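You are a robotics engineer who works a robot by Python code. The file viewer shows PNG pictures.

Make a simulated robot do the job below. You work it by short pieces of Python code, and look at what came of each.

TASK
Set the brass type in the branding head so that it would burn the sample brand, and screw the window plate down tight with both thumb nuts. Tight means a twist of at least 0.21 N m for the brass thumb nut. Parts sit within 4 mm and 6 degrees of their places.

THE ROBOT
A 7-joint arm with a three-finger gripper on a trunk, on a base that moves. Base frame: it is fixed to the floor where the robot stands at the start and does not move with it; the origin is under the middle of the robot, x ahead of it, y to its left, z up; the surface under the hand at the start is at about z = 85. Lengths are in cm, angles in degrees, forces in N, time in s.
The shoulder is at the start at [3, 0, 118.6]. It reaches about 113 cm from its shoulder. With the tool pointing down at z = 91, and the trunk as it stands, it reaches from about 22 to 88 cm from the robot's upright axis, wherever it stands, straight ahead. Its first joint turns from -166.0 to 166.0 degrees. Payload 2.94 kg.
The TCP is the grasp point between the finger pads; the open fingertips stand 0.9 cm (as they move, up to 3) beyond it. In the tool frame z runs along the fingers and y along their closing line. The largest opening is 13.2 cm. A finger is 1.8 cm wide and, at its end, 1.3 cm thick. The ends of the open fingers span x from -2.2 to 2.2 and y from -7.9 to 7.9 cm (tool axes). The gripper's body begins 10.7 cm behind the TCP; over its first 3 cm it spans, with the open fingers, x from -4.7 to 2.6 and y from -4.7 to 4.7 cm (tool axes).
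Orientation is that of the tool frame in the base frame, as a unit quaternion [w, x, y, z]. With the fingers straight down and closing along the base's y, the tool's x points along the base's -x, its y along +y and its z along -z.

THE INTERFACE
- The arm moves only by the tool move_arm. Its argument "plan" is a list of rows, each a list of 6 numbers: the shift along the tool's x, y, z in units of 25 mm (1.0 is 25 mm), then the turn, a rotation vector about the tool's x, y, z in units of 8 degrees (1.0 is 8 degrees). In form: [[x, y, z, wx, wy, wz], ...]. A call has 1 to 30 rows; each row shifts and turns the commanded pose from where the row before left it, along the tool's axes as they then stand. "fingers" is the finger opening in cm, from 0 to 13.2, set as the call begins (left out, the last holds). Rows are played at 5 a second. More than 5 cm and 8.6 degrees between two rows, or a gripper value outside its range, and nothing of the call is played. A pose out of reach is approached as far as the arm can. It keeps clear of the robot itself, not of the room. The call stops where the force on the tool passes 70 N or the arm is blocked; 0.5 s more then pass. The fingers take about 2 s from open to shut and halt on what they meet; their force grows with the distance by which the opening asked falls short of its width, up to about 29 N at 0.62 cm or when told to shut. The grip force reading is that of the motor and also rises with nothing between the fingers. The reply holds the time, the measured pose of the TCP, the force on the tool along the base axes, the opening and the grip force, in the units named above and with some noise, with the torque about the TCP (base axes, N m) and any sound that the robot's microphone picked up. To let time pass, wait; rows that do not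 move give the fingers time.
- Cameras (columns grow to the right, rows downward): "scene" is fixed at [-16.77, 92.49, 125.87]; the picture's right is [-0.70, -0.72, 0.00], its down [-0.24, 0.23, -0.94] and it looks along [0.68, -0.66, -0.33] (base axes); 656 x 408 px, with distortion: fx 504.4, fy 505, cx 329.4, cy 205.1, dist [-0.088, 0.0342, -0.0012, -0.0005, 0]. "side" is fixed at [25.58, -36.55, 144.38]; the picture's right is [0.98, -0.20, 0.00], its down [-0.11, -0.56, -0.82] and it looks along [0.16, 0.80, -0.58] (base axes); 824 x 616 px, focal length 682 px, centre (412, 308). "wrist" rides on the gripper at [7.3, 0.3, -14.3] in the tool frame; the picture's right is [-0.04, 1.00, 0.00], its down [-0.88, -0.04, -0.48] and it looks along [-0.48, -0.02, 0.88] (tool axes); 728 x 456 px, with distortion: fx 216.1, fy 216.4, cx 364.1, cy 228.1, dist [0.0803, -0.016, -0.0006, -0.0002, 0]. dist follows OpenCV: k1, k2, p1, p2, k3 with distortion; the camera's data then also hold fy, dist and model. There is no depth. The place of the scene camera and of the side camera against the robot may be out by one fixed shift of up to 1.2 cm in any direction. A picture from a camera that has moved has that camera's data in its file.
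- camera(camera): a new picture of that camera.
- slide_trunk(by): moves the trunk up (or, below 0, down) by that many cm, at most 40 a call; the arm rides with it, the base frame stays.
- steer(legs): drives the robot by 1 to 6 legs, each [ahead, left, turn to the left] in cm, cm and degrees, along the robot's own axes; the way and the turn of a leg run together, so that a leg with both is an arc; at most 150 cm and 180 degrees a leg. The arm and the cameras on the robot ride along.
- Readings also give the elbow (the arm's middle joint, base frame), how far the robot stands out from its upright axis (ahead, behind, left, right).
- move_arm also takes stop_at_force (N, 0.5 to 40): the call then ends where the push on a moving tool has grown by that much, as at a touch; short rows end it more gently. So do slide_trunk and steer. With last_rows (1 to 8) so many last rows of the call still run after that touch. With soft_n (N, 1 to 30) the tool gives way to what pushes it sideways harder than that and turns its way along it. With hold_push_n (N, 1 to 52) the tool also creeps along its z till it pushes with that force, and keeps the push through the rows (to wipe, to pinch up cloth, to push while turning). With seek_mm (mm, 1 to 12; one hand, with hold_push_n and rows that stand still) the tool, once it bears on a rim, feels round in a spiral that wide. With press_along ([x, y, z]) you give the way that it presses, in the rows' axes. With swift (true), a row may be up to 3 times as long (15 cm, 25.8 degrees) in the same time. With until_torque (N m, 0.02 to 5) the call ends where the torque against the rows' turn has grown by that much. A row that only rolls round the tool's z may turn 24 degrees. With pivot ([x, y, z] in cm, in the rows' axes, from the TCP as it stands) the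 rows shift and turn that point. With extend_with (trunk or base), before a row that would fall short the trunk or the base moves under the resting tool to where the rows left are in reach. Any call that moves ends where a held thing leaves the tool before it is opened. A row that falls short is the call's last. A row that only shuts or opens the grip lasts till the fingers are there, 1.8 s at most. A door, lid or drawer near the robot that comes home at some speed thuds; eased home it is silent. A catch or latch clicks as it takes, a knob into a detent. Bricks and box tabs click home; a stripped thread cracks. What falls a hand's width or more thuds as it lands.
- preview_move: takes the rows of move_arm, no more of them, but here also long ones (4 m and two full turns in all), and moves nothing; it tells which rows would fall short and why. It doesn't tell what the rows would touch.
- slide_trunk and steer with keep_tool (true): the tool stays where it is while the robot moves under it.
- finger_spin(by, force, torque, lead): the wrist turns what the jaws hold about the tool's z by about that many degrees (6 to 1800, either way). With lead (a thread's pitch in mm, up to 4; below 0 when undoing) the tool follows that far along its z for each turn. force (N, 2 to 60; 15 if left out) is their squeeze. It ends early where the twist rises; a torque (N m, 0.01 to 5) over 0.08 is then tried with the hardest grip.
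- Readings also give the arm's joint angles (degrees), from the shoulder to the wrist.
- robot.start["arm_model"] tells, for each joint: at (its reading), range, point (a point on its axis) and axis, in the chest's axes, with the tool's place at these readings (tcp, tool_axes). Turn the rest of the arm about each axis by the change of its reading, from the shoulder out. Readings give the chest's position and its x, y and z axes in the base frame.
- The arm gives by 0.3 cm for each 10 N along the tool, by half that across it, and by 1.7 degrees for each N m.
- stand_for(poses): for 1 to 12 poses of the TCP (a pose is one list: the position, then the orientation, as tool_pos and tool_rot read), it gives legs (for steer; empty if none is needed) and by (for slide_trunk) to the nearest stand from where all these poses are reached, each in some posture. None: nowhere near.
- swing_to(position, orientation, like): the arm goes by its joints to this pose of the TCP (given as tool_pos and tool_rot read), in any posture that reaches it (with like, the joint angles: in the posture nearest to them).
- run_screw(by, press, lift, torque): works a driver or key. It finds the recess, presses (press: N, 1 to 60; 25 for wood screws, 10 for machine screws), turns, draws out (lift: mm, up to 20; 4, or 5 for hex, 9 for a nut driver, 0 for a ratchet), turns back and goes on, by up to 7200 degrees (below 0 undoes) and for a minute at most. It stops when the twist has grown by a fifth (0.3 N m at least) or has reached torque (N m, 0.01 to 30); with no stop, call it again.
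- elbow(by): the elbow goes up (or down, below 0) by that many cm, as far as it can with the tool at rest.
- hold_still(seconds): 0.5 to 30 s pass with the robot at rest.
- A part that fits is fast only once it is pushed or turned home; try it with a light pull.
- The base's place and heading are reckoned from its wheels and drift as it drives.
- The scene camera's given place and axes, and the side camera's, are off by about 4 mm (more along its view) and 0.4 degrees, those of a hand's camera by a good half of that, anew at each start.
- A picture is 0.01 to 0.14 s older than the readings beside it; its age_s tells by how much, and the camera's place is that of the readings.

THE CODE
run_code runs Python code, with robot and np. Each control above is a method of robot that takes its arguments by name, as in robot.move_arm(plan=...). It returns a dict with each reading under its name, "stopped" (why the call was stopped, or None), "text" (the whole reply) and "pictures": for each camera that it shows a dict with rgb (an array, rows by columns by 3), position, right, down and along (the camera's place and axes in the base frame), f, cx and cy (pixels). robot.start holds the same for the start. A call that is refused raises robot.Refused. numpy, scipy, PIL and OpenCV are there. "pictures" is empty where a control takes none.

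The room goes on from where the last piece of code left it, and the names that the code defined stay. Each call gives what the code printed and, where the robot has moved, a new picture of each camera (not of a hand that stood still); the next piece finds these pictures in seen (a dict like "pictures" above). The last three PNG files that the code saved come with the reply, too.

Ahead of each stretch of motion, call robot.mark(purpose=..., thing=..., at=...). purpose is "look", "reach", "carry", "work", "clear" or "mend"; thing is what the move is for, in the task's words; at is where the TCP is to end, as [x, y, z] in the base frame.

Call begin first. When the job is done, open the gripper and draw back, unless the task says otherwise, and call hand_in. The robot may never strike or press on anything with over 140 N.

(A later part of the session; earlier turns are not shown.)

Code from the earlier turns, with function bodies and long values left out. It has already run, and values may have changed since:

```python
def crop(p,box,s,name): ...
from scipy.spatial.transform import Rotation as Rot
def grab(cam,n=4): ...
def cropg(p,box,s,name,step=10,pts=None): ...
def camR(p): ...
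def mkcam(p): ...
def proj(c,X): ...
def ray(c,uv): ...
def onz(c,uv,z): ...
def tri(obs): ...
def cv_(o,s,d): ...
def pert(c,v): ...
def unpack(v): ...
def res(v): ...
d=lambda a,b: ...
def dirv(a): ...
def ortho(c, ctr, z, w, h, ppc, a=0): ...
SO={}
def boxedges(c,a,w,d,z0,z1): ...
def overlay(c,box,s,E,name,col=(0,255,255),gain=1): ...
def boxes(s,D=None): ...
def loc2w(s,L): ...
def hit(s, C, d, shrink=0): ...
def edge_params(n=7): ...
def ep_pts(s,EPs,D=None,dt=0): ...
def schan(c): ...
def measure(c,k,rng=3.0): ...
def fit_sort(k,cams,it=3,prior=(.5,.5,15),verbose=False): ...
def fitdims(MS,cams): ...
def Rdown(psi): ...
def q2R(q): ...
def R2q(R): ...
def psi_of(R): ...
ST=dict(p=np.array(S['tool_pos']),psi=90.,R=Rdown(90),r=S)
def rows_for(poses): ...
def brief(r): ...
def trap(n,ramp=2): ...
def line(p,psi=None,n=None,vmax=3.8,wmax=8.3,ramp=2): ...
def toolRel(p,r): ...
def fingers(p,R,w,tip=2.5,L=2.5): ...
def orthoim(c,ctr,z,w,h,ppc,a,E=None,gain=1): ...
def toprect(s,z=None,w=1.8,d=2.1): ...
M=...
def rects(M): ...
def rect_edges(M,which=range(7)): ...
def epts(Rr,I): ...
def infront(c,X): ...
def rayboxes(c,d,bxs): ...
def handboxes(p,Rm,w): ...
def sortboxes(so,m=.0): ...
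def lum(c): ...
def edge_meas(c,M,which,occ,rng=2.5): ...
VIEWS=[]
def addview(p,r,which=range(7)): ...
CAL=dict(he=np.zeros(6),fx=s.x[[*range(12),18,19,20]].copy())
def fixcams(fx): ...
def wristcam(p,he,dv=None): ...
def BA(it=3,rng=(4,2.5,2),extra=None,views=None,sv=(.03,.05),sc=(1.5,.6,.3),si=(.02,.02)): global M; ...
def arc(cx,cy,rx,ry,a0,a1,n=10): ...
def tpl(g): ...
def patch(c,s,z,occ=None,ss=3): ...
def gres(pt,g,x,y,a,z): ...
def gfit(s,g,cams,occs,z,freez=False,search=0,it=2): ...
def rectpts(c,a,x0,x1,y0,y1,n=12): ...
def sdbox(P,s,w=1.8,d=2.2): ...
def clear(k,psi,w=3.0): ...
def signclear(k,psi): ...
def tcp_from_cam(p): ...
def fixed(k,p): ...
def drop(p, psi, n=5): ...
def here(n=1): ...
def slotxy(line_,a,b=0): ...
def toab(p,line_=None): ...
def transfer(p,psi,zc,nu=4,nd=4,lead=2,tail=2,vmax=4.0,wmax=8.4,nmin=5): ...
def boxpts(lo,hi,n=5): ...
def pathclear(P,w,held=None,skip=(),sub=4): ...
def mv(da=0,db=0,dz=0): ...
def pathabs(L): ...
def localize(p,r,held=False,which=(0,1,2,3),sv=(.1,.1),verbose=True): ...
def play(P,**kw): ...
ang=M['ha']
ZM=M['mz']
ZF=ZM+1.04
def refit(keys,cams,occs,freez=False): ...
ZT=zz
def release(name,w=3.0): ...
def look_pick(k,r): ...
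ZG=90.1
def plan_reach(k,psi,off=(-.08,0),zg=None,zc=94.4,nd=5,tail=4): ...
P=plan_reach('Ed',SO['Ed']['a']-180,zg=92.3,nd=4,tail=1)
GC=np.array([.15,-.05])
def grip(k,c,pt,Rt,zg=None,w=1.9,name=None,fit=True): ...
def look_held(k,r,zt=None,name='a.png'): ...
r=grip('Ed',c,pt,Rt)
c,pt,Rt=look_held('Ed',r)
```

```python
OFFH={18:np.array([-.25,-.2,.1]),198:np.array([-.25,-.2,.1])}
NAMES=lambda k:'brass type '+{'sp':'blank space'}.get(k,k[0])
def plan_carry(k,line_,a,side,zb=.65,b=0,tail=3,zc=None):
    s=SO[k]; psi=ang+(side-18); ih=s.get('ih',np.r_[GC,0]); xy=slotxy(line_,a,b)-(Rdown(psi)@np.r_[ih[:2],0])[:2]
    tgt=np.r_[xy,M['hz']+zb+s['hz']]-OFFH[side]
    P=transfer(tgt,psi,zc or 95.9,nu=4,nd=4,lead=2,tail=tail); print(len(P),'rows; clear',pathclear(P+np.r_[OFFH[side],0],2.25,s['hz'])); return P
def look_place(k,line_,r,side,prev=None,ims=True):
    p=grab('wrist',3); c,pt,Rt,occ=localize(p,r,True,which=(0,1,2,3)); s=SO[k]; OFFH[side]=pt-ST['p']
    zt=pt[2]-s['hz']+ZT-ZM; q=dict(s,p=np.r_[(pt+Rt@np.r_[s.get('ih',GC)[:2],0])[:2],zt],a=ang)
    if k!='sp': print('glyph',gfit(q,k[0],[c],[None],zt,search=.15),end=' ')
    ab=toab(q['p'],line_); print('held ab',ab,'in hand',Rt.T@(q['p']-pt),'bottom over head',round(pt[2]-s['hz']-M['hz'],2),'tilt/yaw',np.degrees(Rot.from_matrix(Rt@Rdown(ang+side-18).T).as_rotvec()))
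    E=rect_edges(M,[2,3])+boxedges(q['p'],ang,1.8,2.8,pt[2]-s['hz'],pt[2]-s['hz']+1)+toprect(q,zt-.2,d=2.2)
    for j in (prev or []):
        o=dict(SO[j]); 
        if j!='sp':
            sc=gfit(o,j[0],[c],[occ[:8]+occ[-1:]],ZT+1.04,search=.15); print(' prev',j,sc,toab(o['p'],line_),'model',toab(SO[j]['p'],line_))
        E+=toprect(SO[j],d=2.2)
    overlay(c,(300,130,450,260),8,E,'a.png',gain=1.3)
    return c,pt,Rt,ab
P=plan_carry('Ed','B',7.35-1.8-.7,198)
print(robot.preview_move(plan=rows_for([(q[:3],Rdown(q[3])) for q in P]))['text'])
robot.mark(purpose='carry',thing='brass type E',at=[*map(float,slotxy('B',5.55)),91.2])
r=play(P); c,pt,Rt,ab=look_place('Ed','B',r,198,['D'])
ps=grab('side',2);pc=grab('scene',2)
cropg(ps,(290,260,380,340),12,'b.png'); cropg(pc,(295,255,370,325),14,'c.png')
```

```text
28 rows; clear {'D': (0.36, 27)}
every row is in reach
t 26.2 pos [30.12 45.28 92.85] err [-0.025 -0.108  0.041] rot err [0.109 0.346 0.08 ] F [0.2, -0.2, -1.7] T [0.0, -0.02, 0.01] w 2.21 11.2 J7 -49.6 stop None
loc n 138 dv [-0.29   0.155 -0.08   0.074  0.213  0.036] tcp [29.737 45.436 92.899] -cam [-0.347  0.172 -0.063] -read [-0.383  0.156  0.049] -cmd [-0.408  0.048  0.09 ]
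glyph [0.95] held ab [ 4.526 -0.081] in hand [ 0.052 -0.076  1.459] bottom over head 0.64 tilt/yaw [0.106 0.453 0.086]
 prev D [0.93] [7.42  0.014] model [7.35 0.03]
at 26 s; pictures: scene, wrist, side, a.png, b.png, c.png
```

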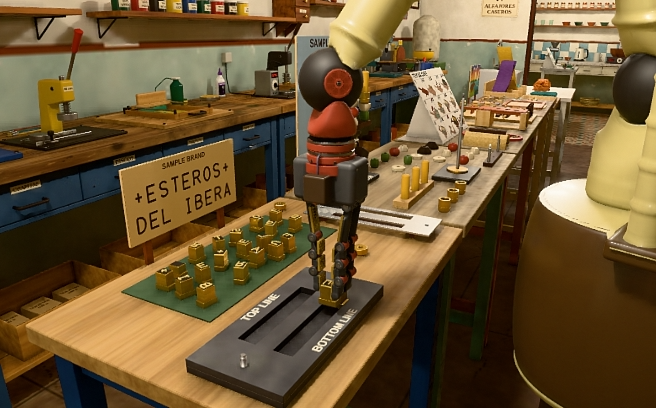

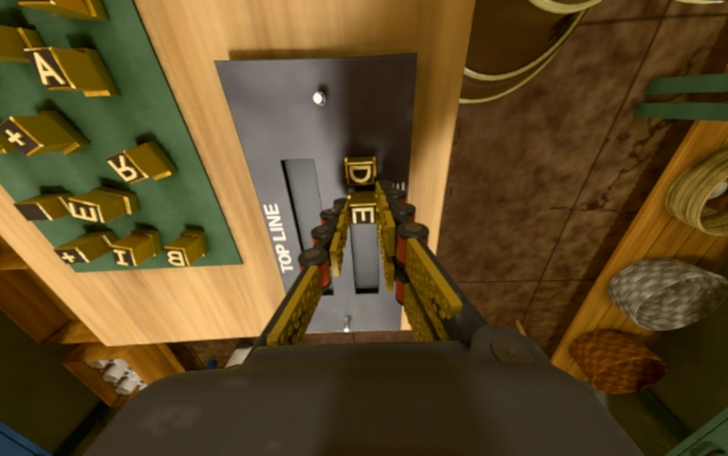

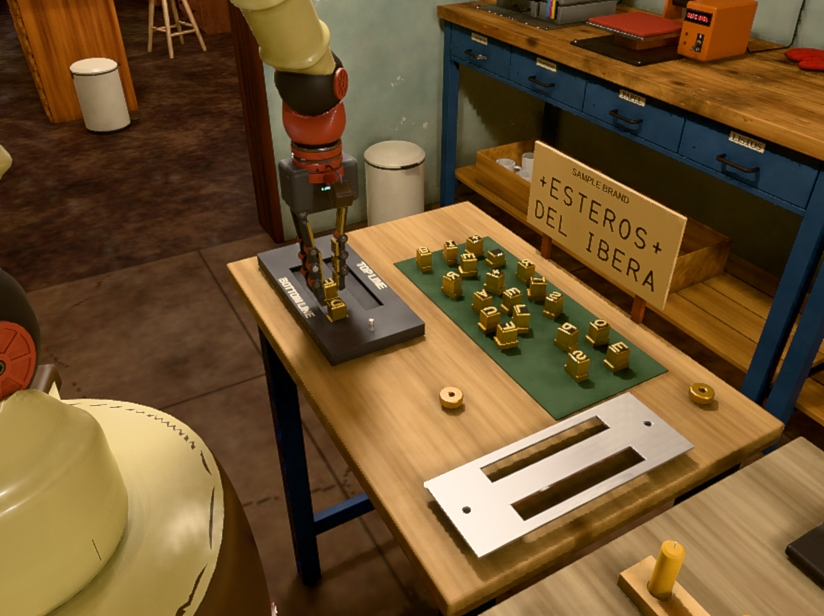

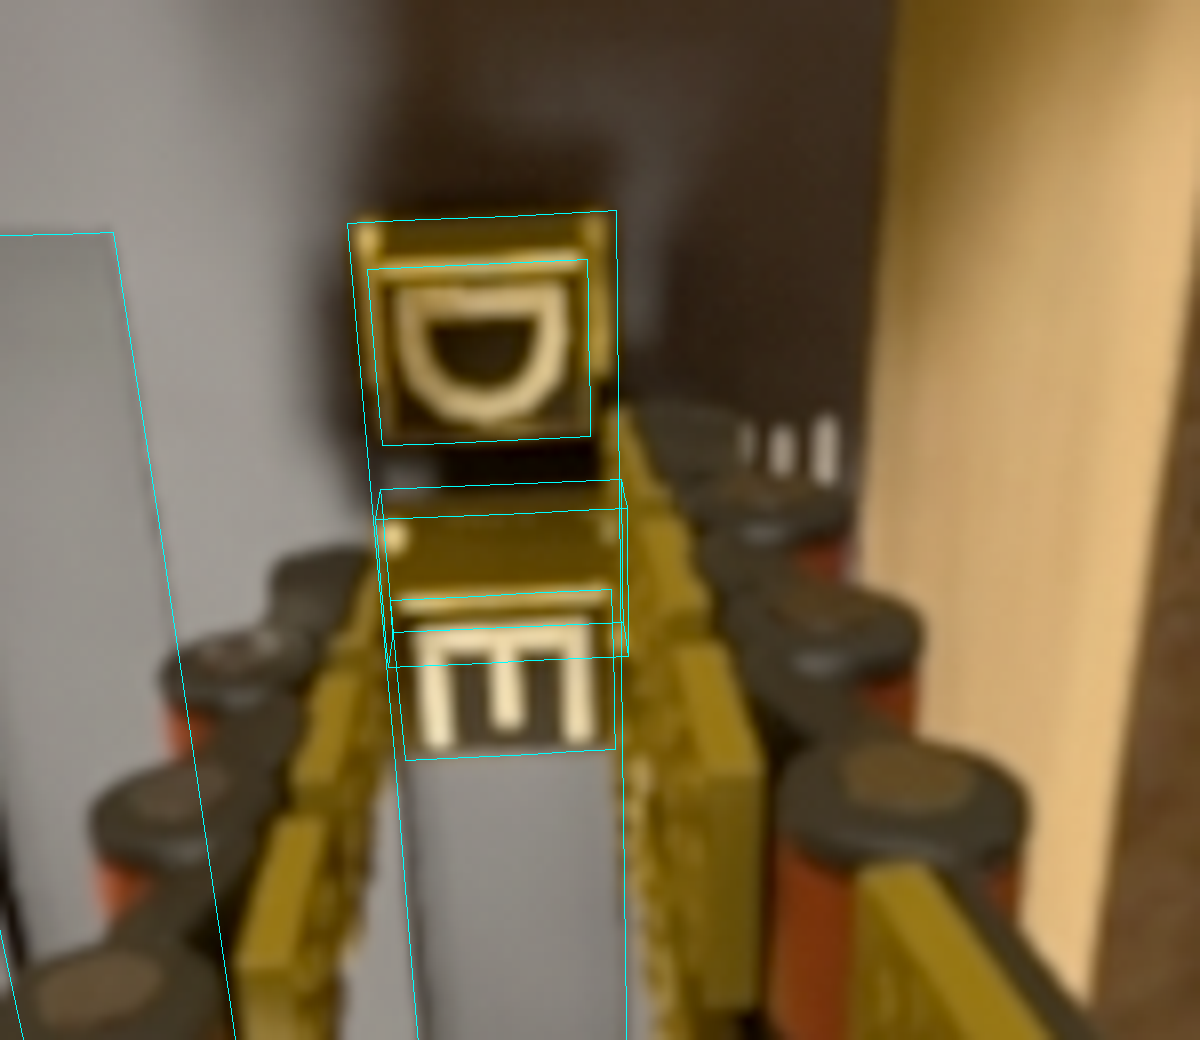

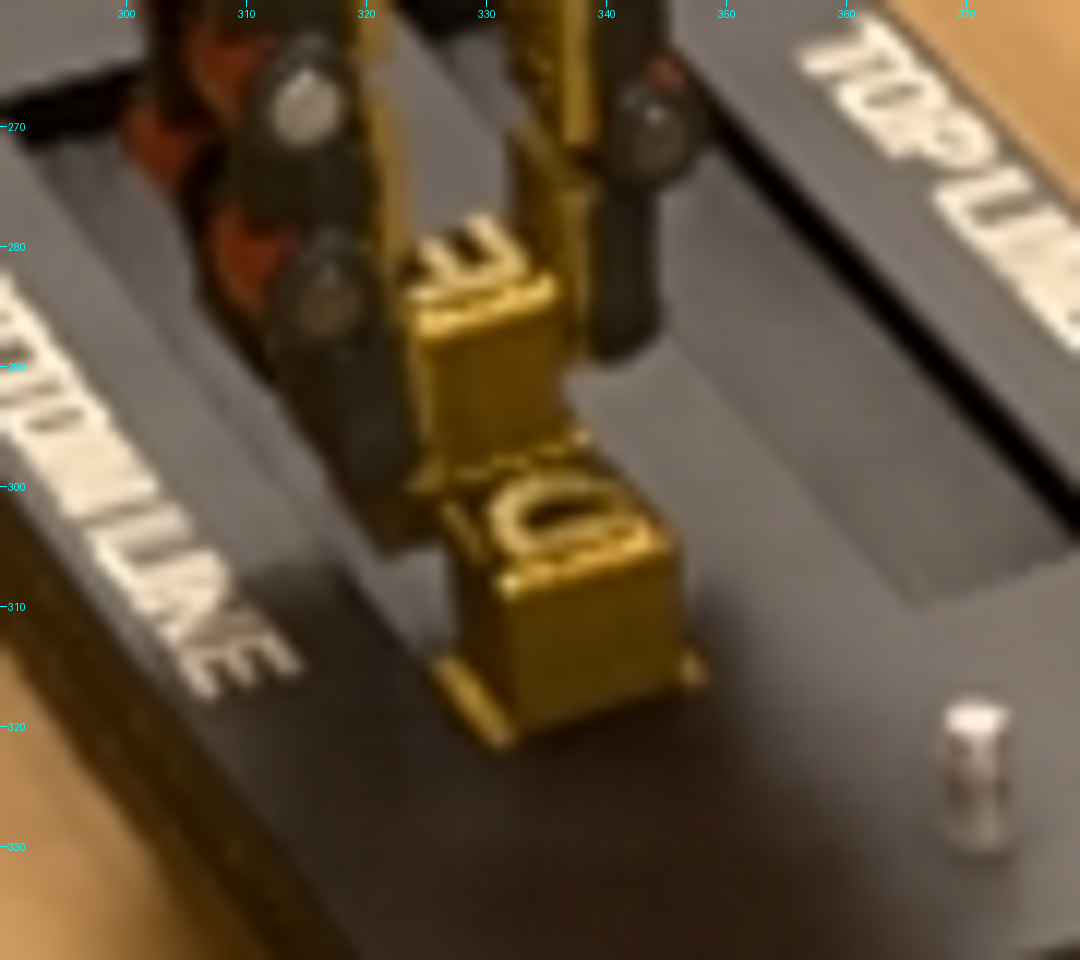

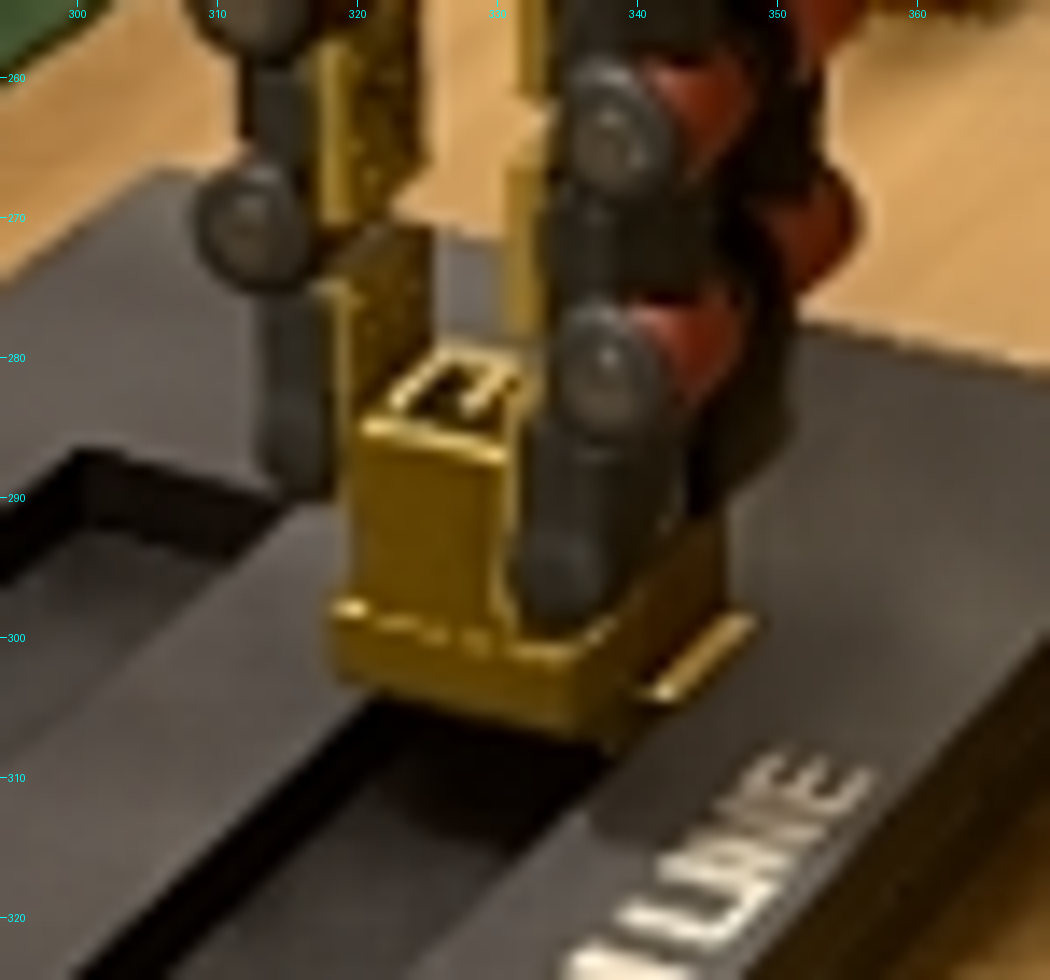

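```python
p6=grab('wrist',3); addview(p6,r,[0,1,2,3]); p_,R_=tcp_from_cam(p6); VIEWS[-1]['occ']+= [(p_,R_,(-1.2,-1.7,1),(1.2,1.7,5.2))]+sortboxes({'D':SO['D']},.2)
VIEWS[-1]['dv']=np.array([-.29,.155,-.08,.074,.213,.036])
Mold=dict(M); CAL['he'][6:]=0
cs,ms=BA(4,(4,3,2.5,2),sv=(.05,.08))
Rr=rects(M)
for i,(c,m) in enumerate(zip(cs,ms)):
    e=((proj(c,epts(Rr,m[:,:3]))-m[:,3:5])*m[:,5:7]).sum(1)
    print(i,' '.join('%d.%d:%+.1f(%d)'%(a,b,np.median(e[(m[:,0]==a)&(m[:,1]==b)]),((m[:,0]==a)&(m[:,1]==b)).sum()) for a in range(4) for b in range(4) if ((m[:,0]==a)&(m[:,1]==b)).any()))
orthoim(cs[-1],[M['hx'],M['hy']],M['hz'],33,16,40,ang,rect_edges(M,[1,2,3]),1.3).save('b.png')
def applyshift(Mold):
    global ang,ZM,ZT,ZF
    dm=np.array([M['mx']-Mold['mx'],M['my']-Mold['my'],M['mz']-Mold['mz']]); dh=np.array([M['hx']-Mold['hx'],M['hy']-Mold['hy'],dm[2]])
    for k,v in SO.items():
        v['p']=v['p']+(dh if v.get('gone') else dm); v['z0']+=dm[2]
    ang=M['ha']; ZM=M['mz']; ZT+=dm[2]; ZF=ZM+1.04; print(dm,dh)
applyshift(Mold)
c,pt,Rt,ab=look_place('Ed','B',r,198,['D'])
overlay(c,(310,160,420,250),10,fingers(pt,Rt,2.21,2.85),'c.png',gain=1.3)
```

```text
cost 130.03909955658824 he [ 0.069 -0.005 -0.038 -0.038  0.019 -0.063  0.002  0.001] fx [ 0.117  0.636 -0.199  0.212  0.017  0.076  0.014 -0.949  0.024 -0.543 -0.299 -0.048  0.293 -0.704 -0.393]
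{'mx': 57.21, 'my': 41.57, 'mz': 85.28, 'ma': 18.18, 'mw': 42.03, 'mh': 19.09, 'hx': 31.28, 'hy': 50.52, 'hz': 87.36, 'ha': 18.11, 'hw': 29.97, 'hh': 14.4, 'sl': 16.53, 'sw': 2.97, 'sp': 5.55, 'px': 52.12, 'py': 10.45, 'pz': 87.13, 'pa': 108.13, 'pw': 29.15, 'ph': 10.47, 'wl': 16.58, 'ww': 2.35, 'wp': 5.6}
[(554, 0.12, 0.03), (544, 0.13, 0.05), (419, 0.17, 0.04), (256, 0.14, 0.14), (185, 0.11, 0.01), (175, 0.08, 0.01), (156, 0.08, 0.0), (132, 0.11, 0.02)]
[[ 0.016  0.003  0.009  0.059 -0.057 -0.06 ]
 [-0.002 -0.043 -0.052 -0.075 -0.018 -0.043]
 [ 0.012 -0.029  0.097  0.042 -0.009  0.101]
 [-0.011  0.029 -0.016  0.039  0.064  0.014]
 [ 0.031  0.018  0.012  0.027  0.077 -0.009]
 [-0.049  0.027 -0.048  0.014  0.1    0.007]]
0 0.0:-0.1(60) 0.1:+0.4(11) 0.2:-0.0(29) 0.3:+0.1(9) 1.0:-0.2(41) 1.1:+0.1(20) 1.2:-0.0(42) 1.3:+0.2(19) 2.0:+0.0(22) 2.1:+0.3(4) 2.2:+0.2(23) 2.3:+0.4(4) 3.0:-0.3(23) 3.1:+0.2(4) 3.2:+0.4(23) 3.3:+0.4(4)
1 0.0:+0.1(60) 0.1:+0.6(7) 0.2:+0.7(15) 0.3:+0.1(27) 1.0:-0.1(40) 1.1:+0.1(19) 1.2:+0.0(41) 1.3:+0.0(20) 2.0:+0.2(21) 2.1:-0.0(4) 2.2:-0.0(23) 2.3:+0.3(4) 3.0:-0.1(23) 3.1:-0.0(4) 3.2:+0.3(23) 3.3:+0.3(4)
2 0.0:-0.0(60) 0.1:-0.0(11) 0.2:-0.2(15) 0.3:+0.0(14) 1.1:-0.1(20) 1.2:+0.1(28) 2.0:-0.8(18) 2.1:-0.7(4) 2.2:-0.1(23) 2.3:+0.6(2) 3.1:-0.3(4) 3.2:+0.1(9)
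3 0.0:+0.0(59) 0.1:-0.2(8) 0.2:-0.1(25) 0.3:+1.0(10) 1.1:-0.2(7) 1.2:+1.2(16) 2.1:-0.1(3) 2.2:-0.1(4)
4 0.0:+0.0(47) 0.1:-0.1(5) 0.2:-0.2(3) 0.3:-0.1(2) 1.1:+0.1(5) 1.2:-1.7(1)
5 0.0:-0.0(31) 0.2:+0.0(12) 0.3:-0.0(16) 1.0:-0.1(19) 1.1:-0.1(4) 1.2:+0.1(23) 2.0:-0.2(16) 2.1:+0.9(2) 2.2:+0.1(19) 3.0:-0.1(17) 3.2:-0.0(16)
6 0.0:+0.0(30) 0.2:+0.1(9) 0.3:-0.0(9) 1.0:-0.2(19) 1.1:-0.1(4) 1.2:+0.1(22) 2.0:-0.3(15) 2.2:+0.1(18) 3.0:-0.0(16) 3.2:+0.0(14)
7 0.0:-0.0(32) 0.2:+0.1(5) 0.3:-0.1(15) 1.0:+0.0(13) 1.1:-0.1(20) 1.2:+0.2(19) 2.0:-0.4(5) 2.1:-0.2(4) 2.2:+0.2(11) 3.2:+0.0(8)
[0.074 0.012 0.098] [ 0.134 -0.086  0.098]
loc n 135 dv [-0.052  0.029 -0.048  0.017  0.1    0.001] tcp [30.008 45.297 92.92 ] -cam [-0.077  0.034 -0.042] -read [-0.112  0.017  0.07 ] -cmd [-0.137 -0.09   0.11 ]
glyph [0.95] held ab [ 4.464 -0.085] in hand [-0.098  0.022  1.46 ] bottom over head 0.57 tilt/yaw [ 0.049  0.34  -0.068]
 prev D [0.93] [7.379 0.008] model [7.344 0.003]
at 26 s; pictures: b.png, a.png, c.png
```

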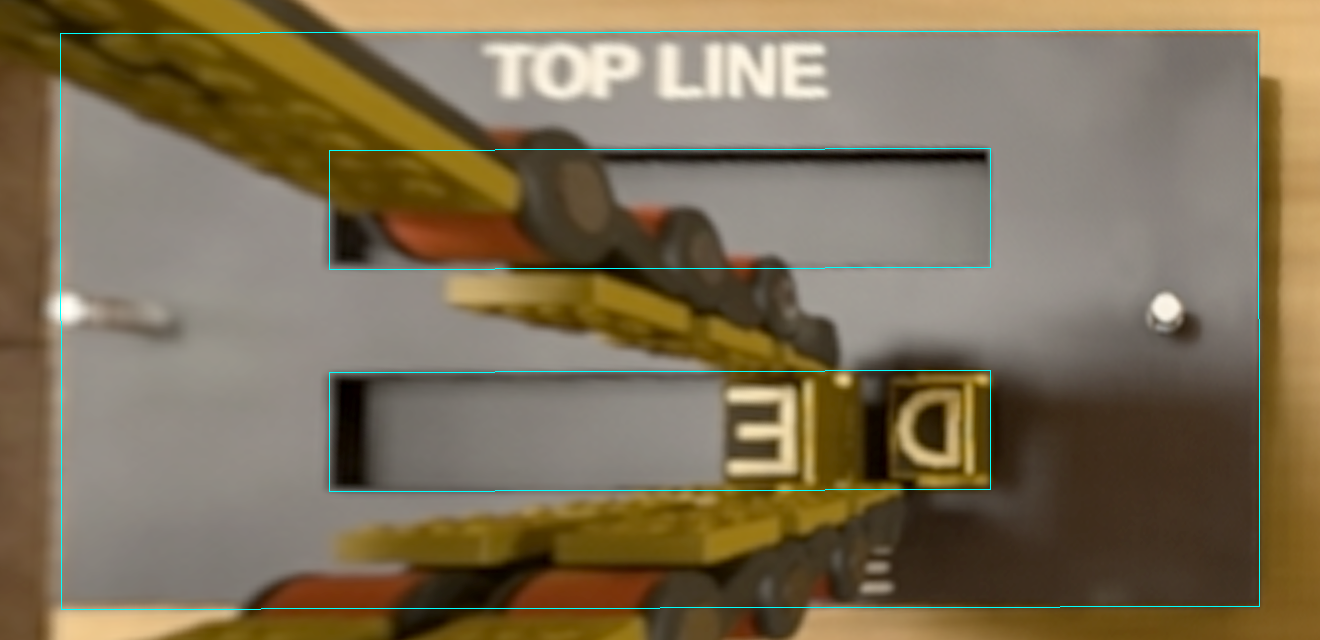

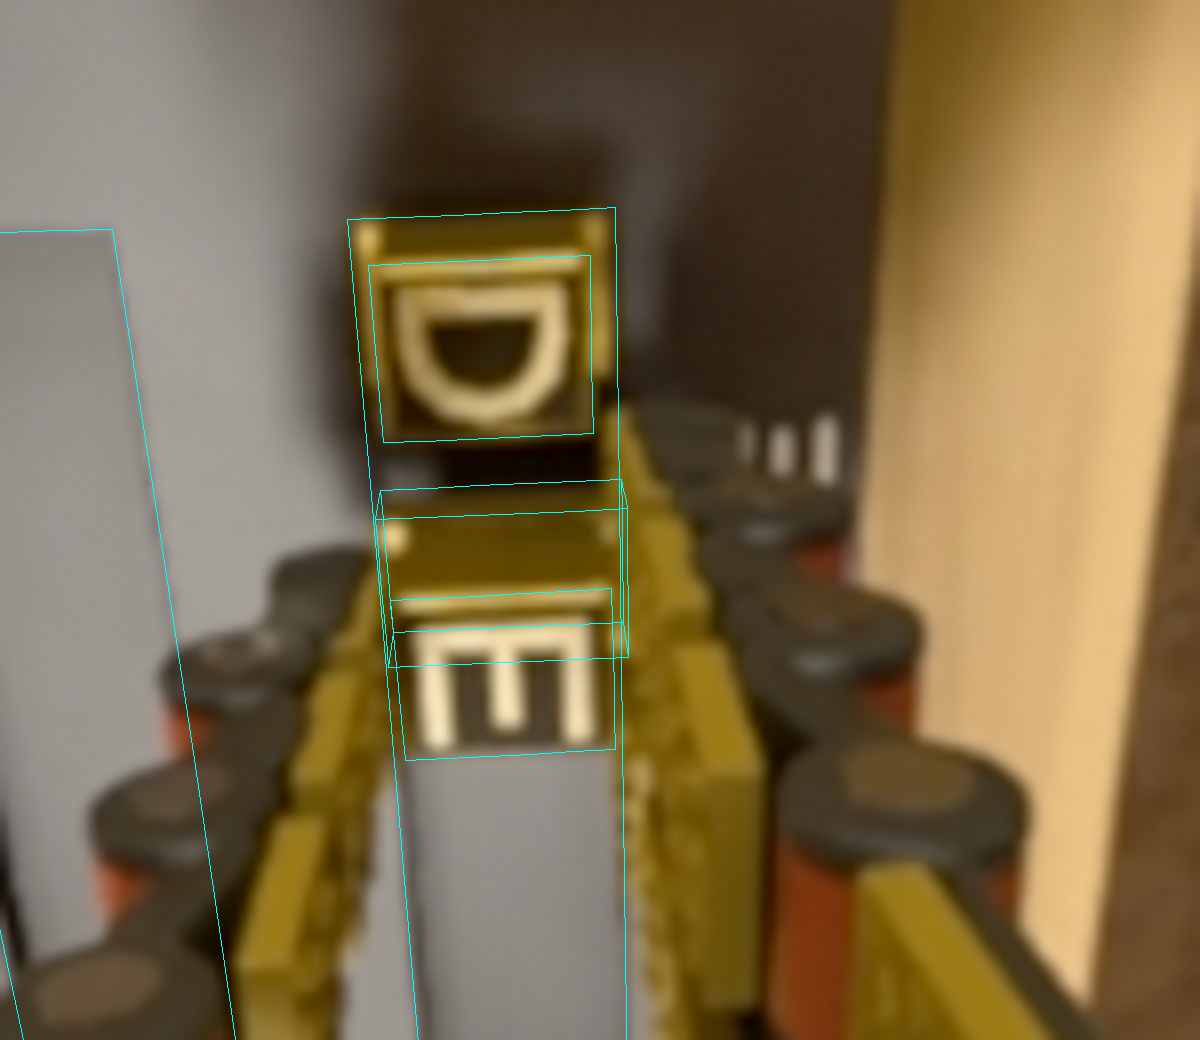

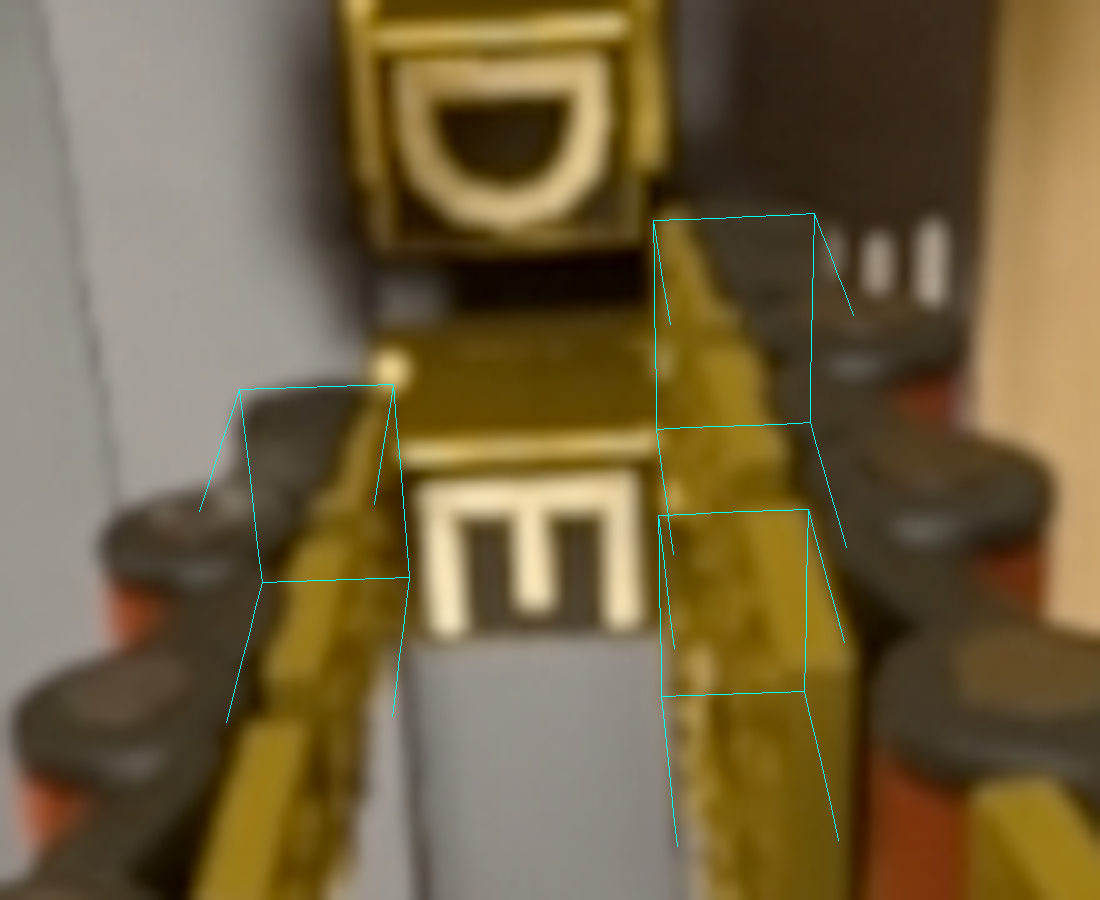

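```python
GC=np.array([.02,.02])
def insert(k,line_,pt,ab,af,side,gap=.28,over=.03,bias=.02,F=4,sgn=1):
    s=SO[k]; db=(bias if side==18 else -bias)-ab[1]; a1=af-sgn*gap-ab[0]; a2=af+sgn*over-ab[0]; hb=pt[2]-s['hz']-M['hz']; zf=-(hb+1.04-.07)
    L=[(a1*.6,db*.7,-(hb-.35)*.5),(a1,db,-(hb-.3)),(a1,db,-(hb-.05)),(a1,db,-(hb+.3)),(a1,db,-(hb+.7)),(a1+(a2-a1)*.1,db,zf+.03),(a1+(a2-a1)*.6,db,zf),(a2,db,zf)]
    return play(pathabs(L),stop_at_force=F)
def look_in(k,line_,r,side,prev=None):
    o=OFFH[side].copy(); out=look_place(k,line_,r,side,prev); OFFH[side]=o; return out
r=insert('Ed','B',pt,ab,7.38-1.8,198)
c,pt,Rt,ab=look_in('Ed','B',r,198,['D'])
ps=grab('side',2);pc=grab('scene',2)
cropg(ps,(290,260,380,340),12,'b.png'); cropg(pc,(295,255,370,325),14,'c.png')
```

```text
t on row -1.95
t 27.8 pos [30.41 44.66 92.01] err [-0.038 -0.01  -0.   ] rot err [-0.253  0.042 -0.012] F [-0.3, 0.2, -1.1] T [-0.04, -0.01, 0.04] w 2.21 11.6 J7 -49.5 stop stopped in row 6: the force on the tool changed by as much as was asked; the commanded pose now lies on the row's line, as far along as the tool got
loc n 125 dv [-0.032  0.126  0.064 -0.025  0.062  0.025] tcp [30.374 44.603 92.096] -cam [-0.051  0.119  0.063] -read [-0.036 -0.057  0.086] -cmd [-0.074 -0.067  0.085]
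glyph [0.95] held ab [5.246 0.054] in hand [-0.098  0.022  1.459] bottom over head -0.26 tilt/yaw [-0.235  0.004 -0.09 ]
 prev D [0.94] [7.389 0.024] model [7.344 0.003]
at 28 s; pictures: scene, wrist, side, a.png, b.png, c.png
```

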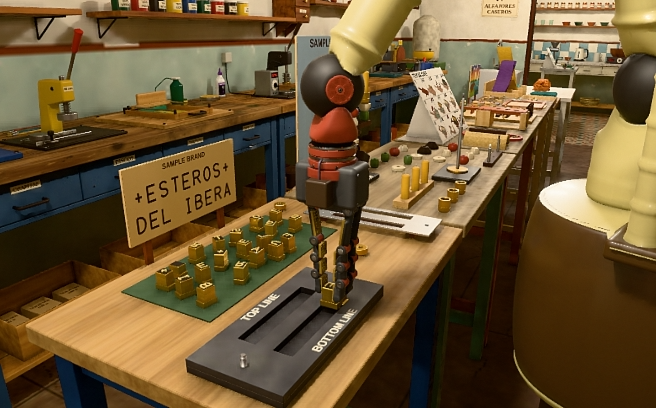

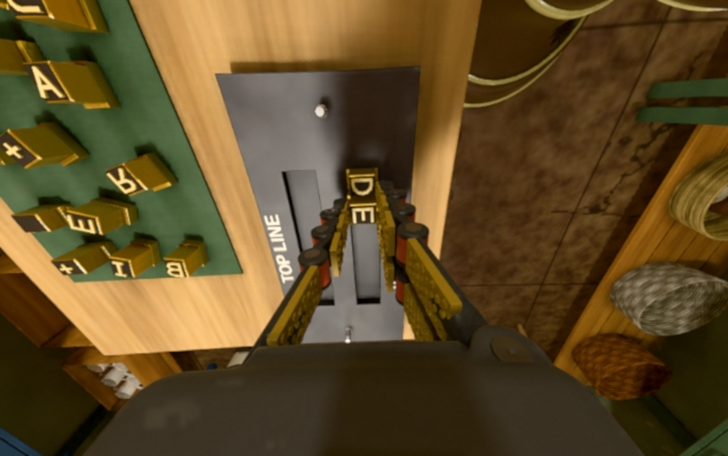

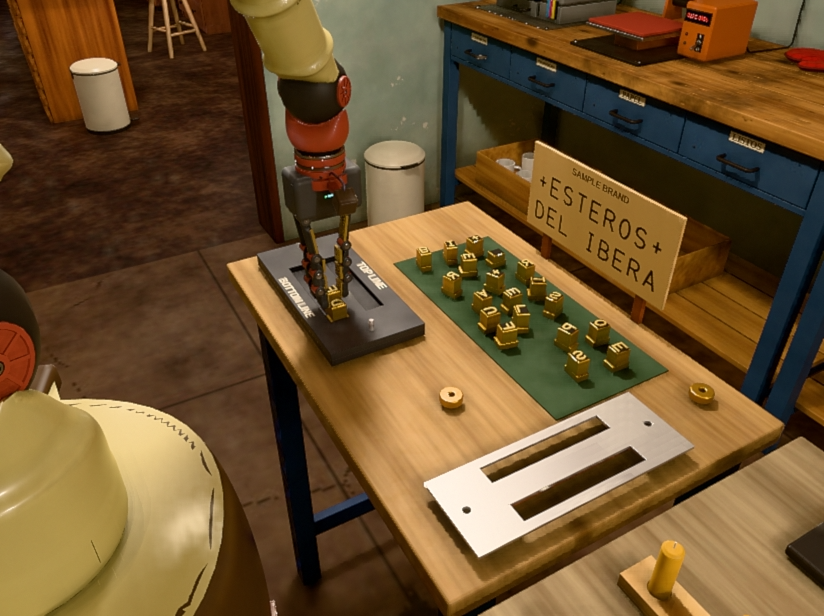

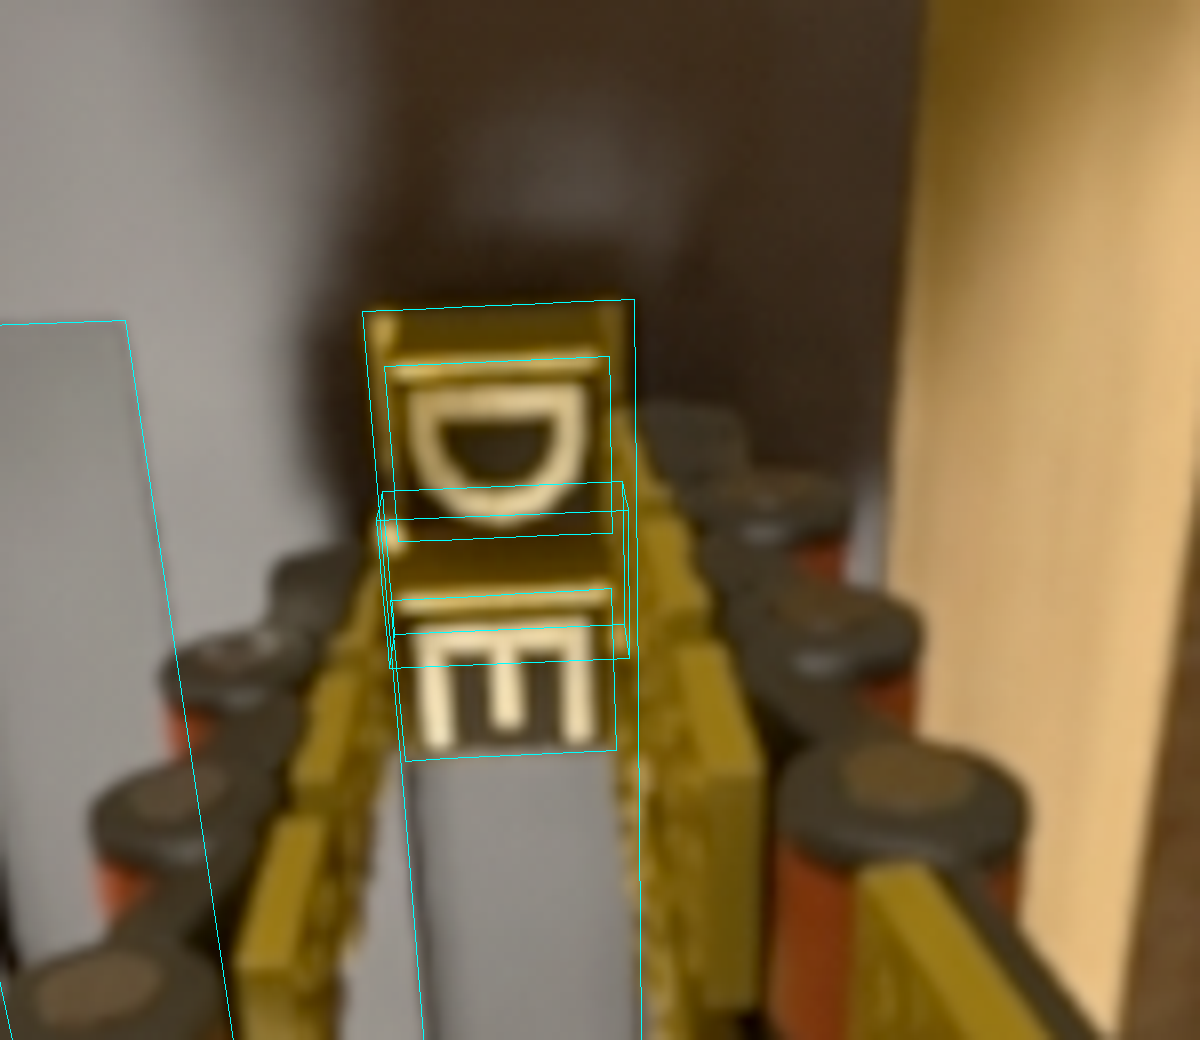

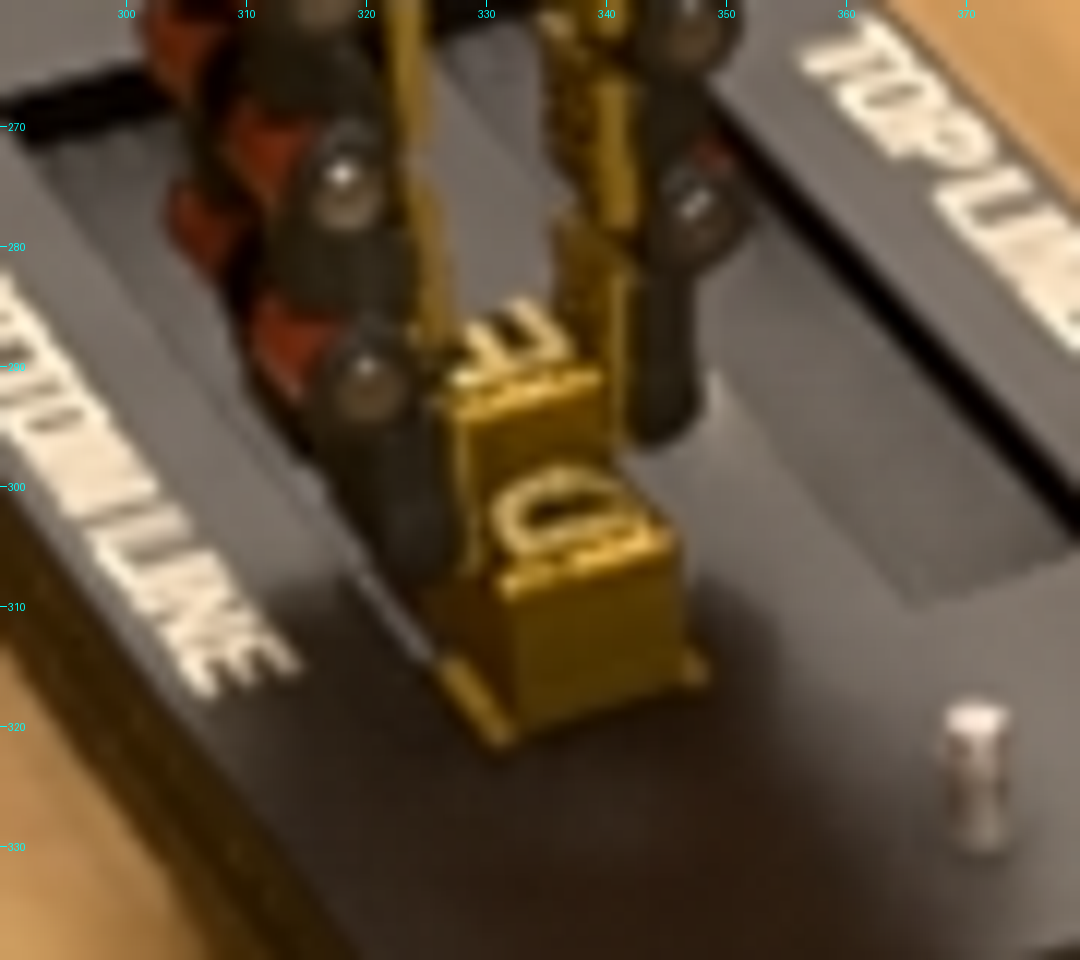

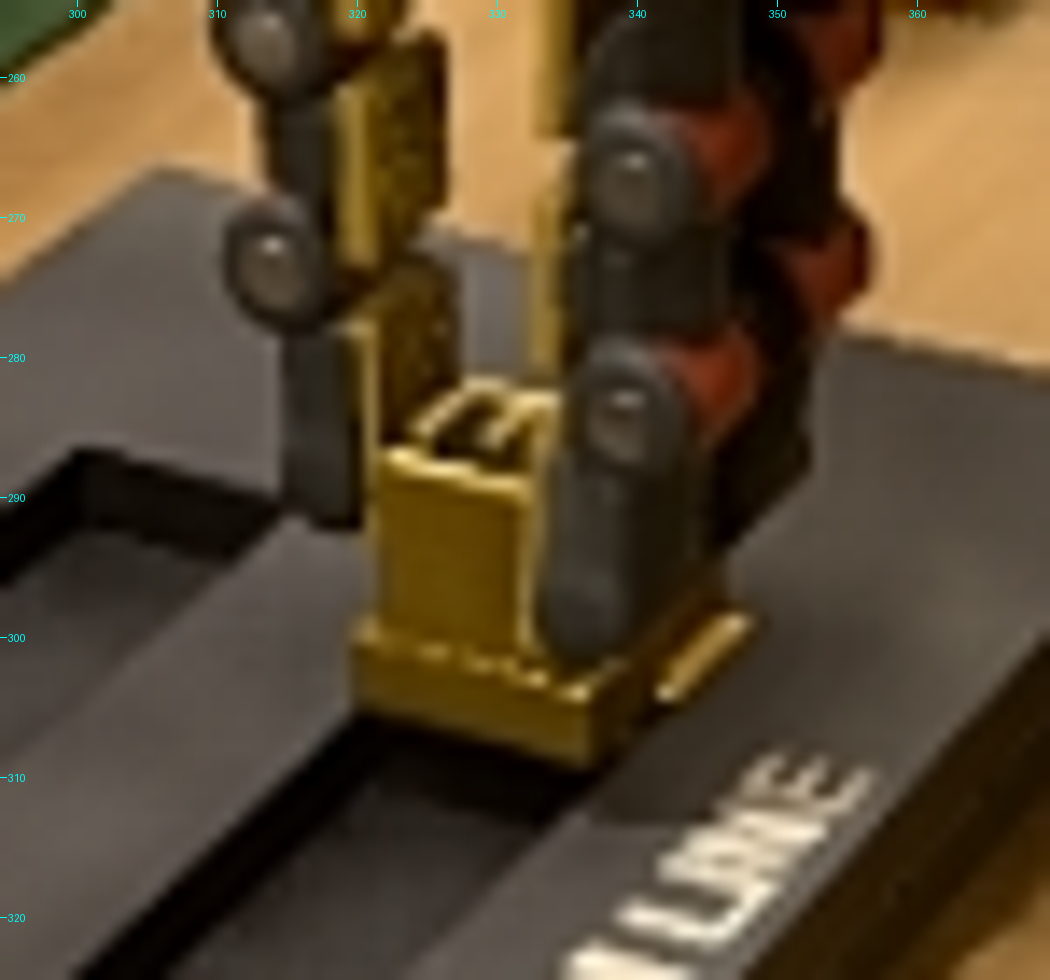

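```python
P=pathabs([(0,-.07,-.05),(0,-.07,-.3),(0,-.07,-.55),(.04,-.07,-.7),(.22,-.07,-.72),(.37,-.07,-.72)])
r=play(P,stop_at_force=8)
c,pt,Rt,ab=look_in('Ed','B',r,198,['D'])
ps=grab('side',2);pc=grab('scene',2)
cropg(ps,(290,260,380,340),12,'b.png'); cropg(pc,(295,255,370,325),14,'c.png')
```

```text
t 29.5 pos [30.38 44.41 91.44] err [-0.116  0.113  0.15 ] rot err [0.   0.   0.08] F [0.0, 2.9, -0.4] T [0.09, 0.04, 0.03] w 2.21 11.0 J7 -49.7 stop None
loc n 121 dv [ 0.016  0.036 -0.062 -0.064  0.068 -0.018] tcp [30.307 44.4   91.371] -cam [ 0.002  0.021 -0.067] -read [-0.073 -0.01  -0.069] -cmd [-0.189  0.104  0.081]
glyph [0.95] held ab [ 5.413 -0.068] in hand [-0.1    0.024  1.459] bottom over head -0.98 tilt/yaw [-0.002 -0.196 -0.045]
 prev D [0.92] [7.51  0.017] model [7.344 0.003]
at 30 s; pictures: scene, wrist, side, a.png, b.png, c.png
```

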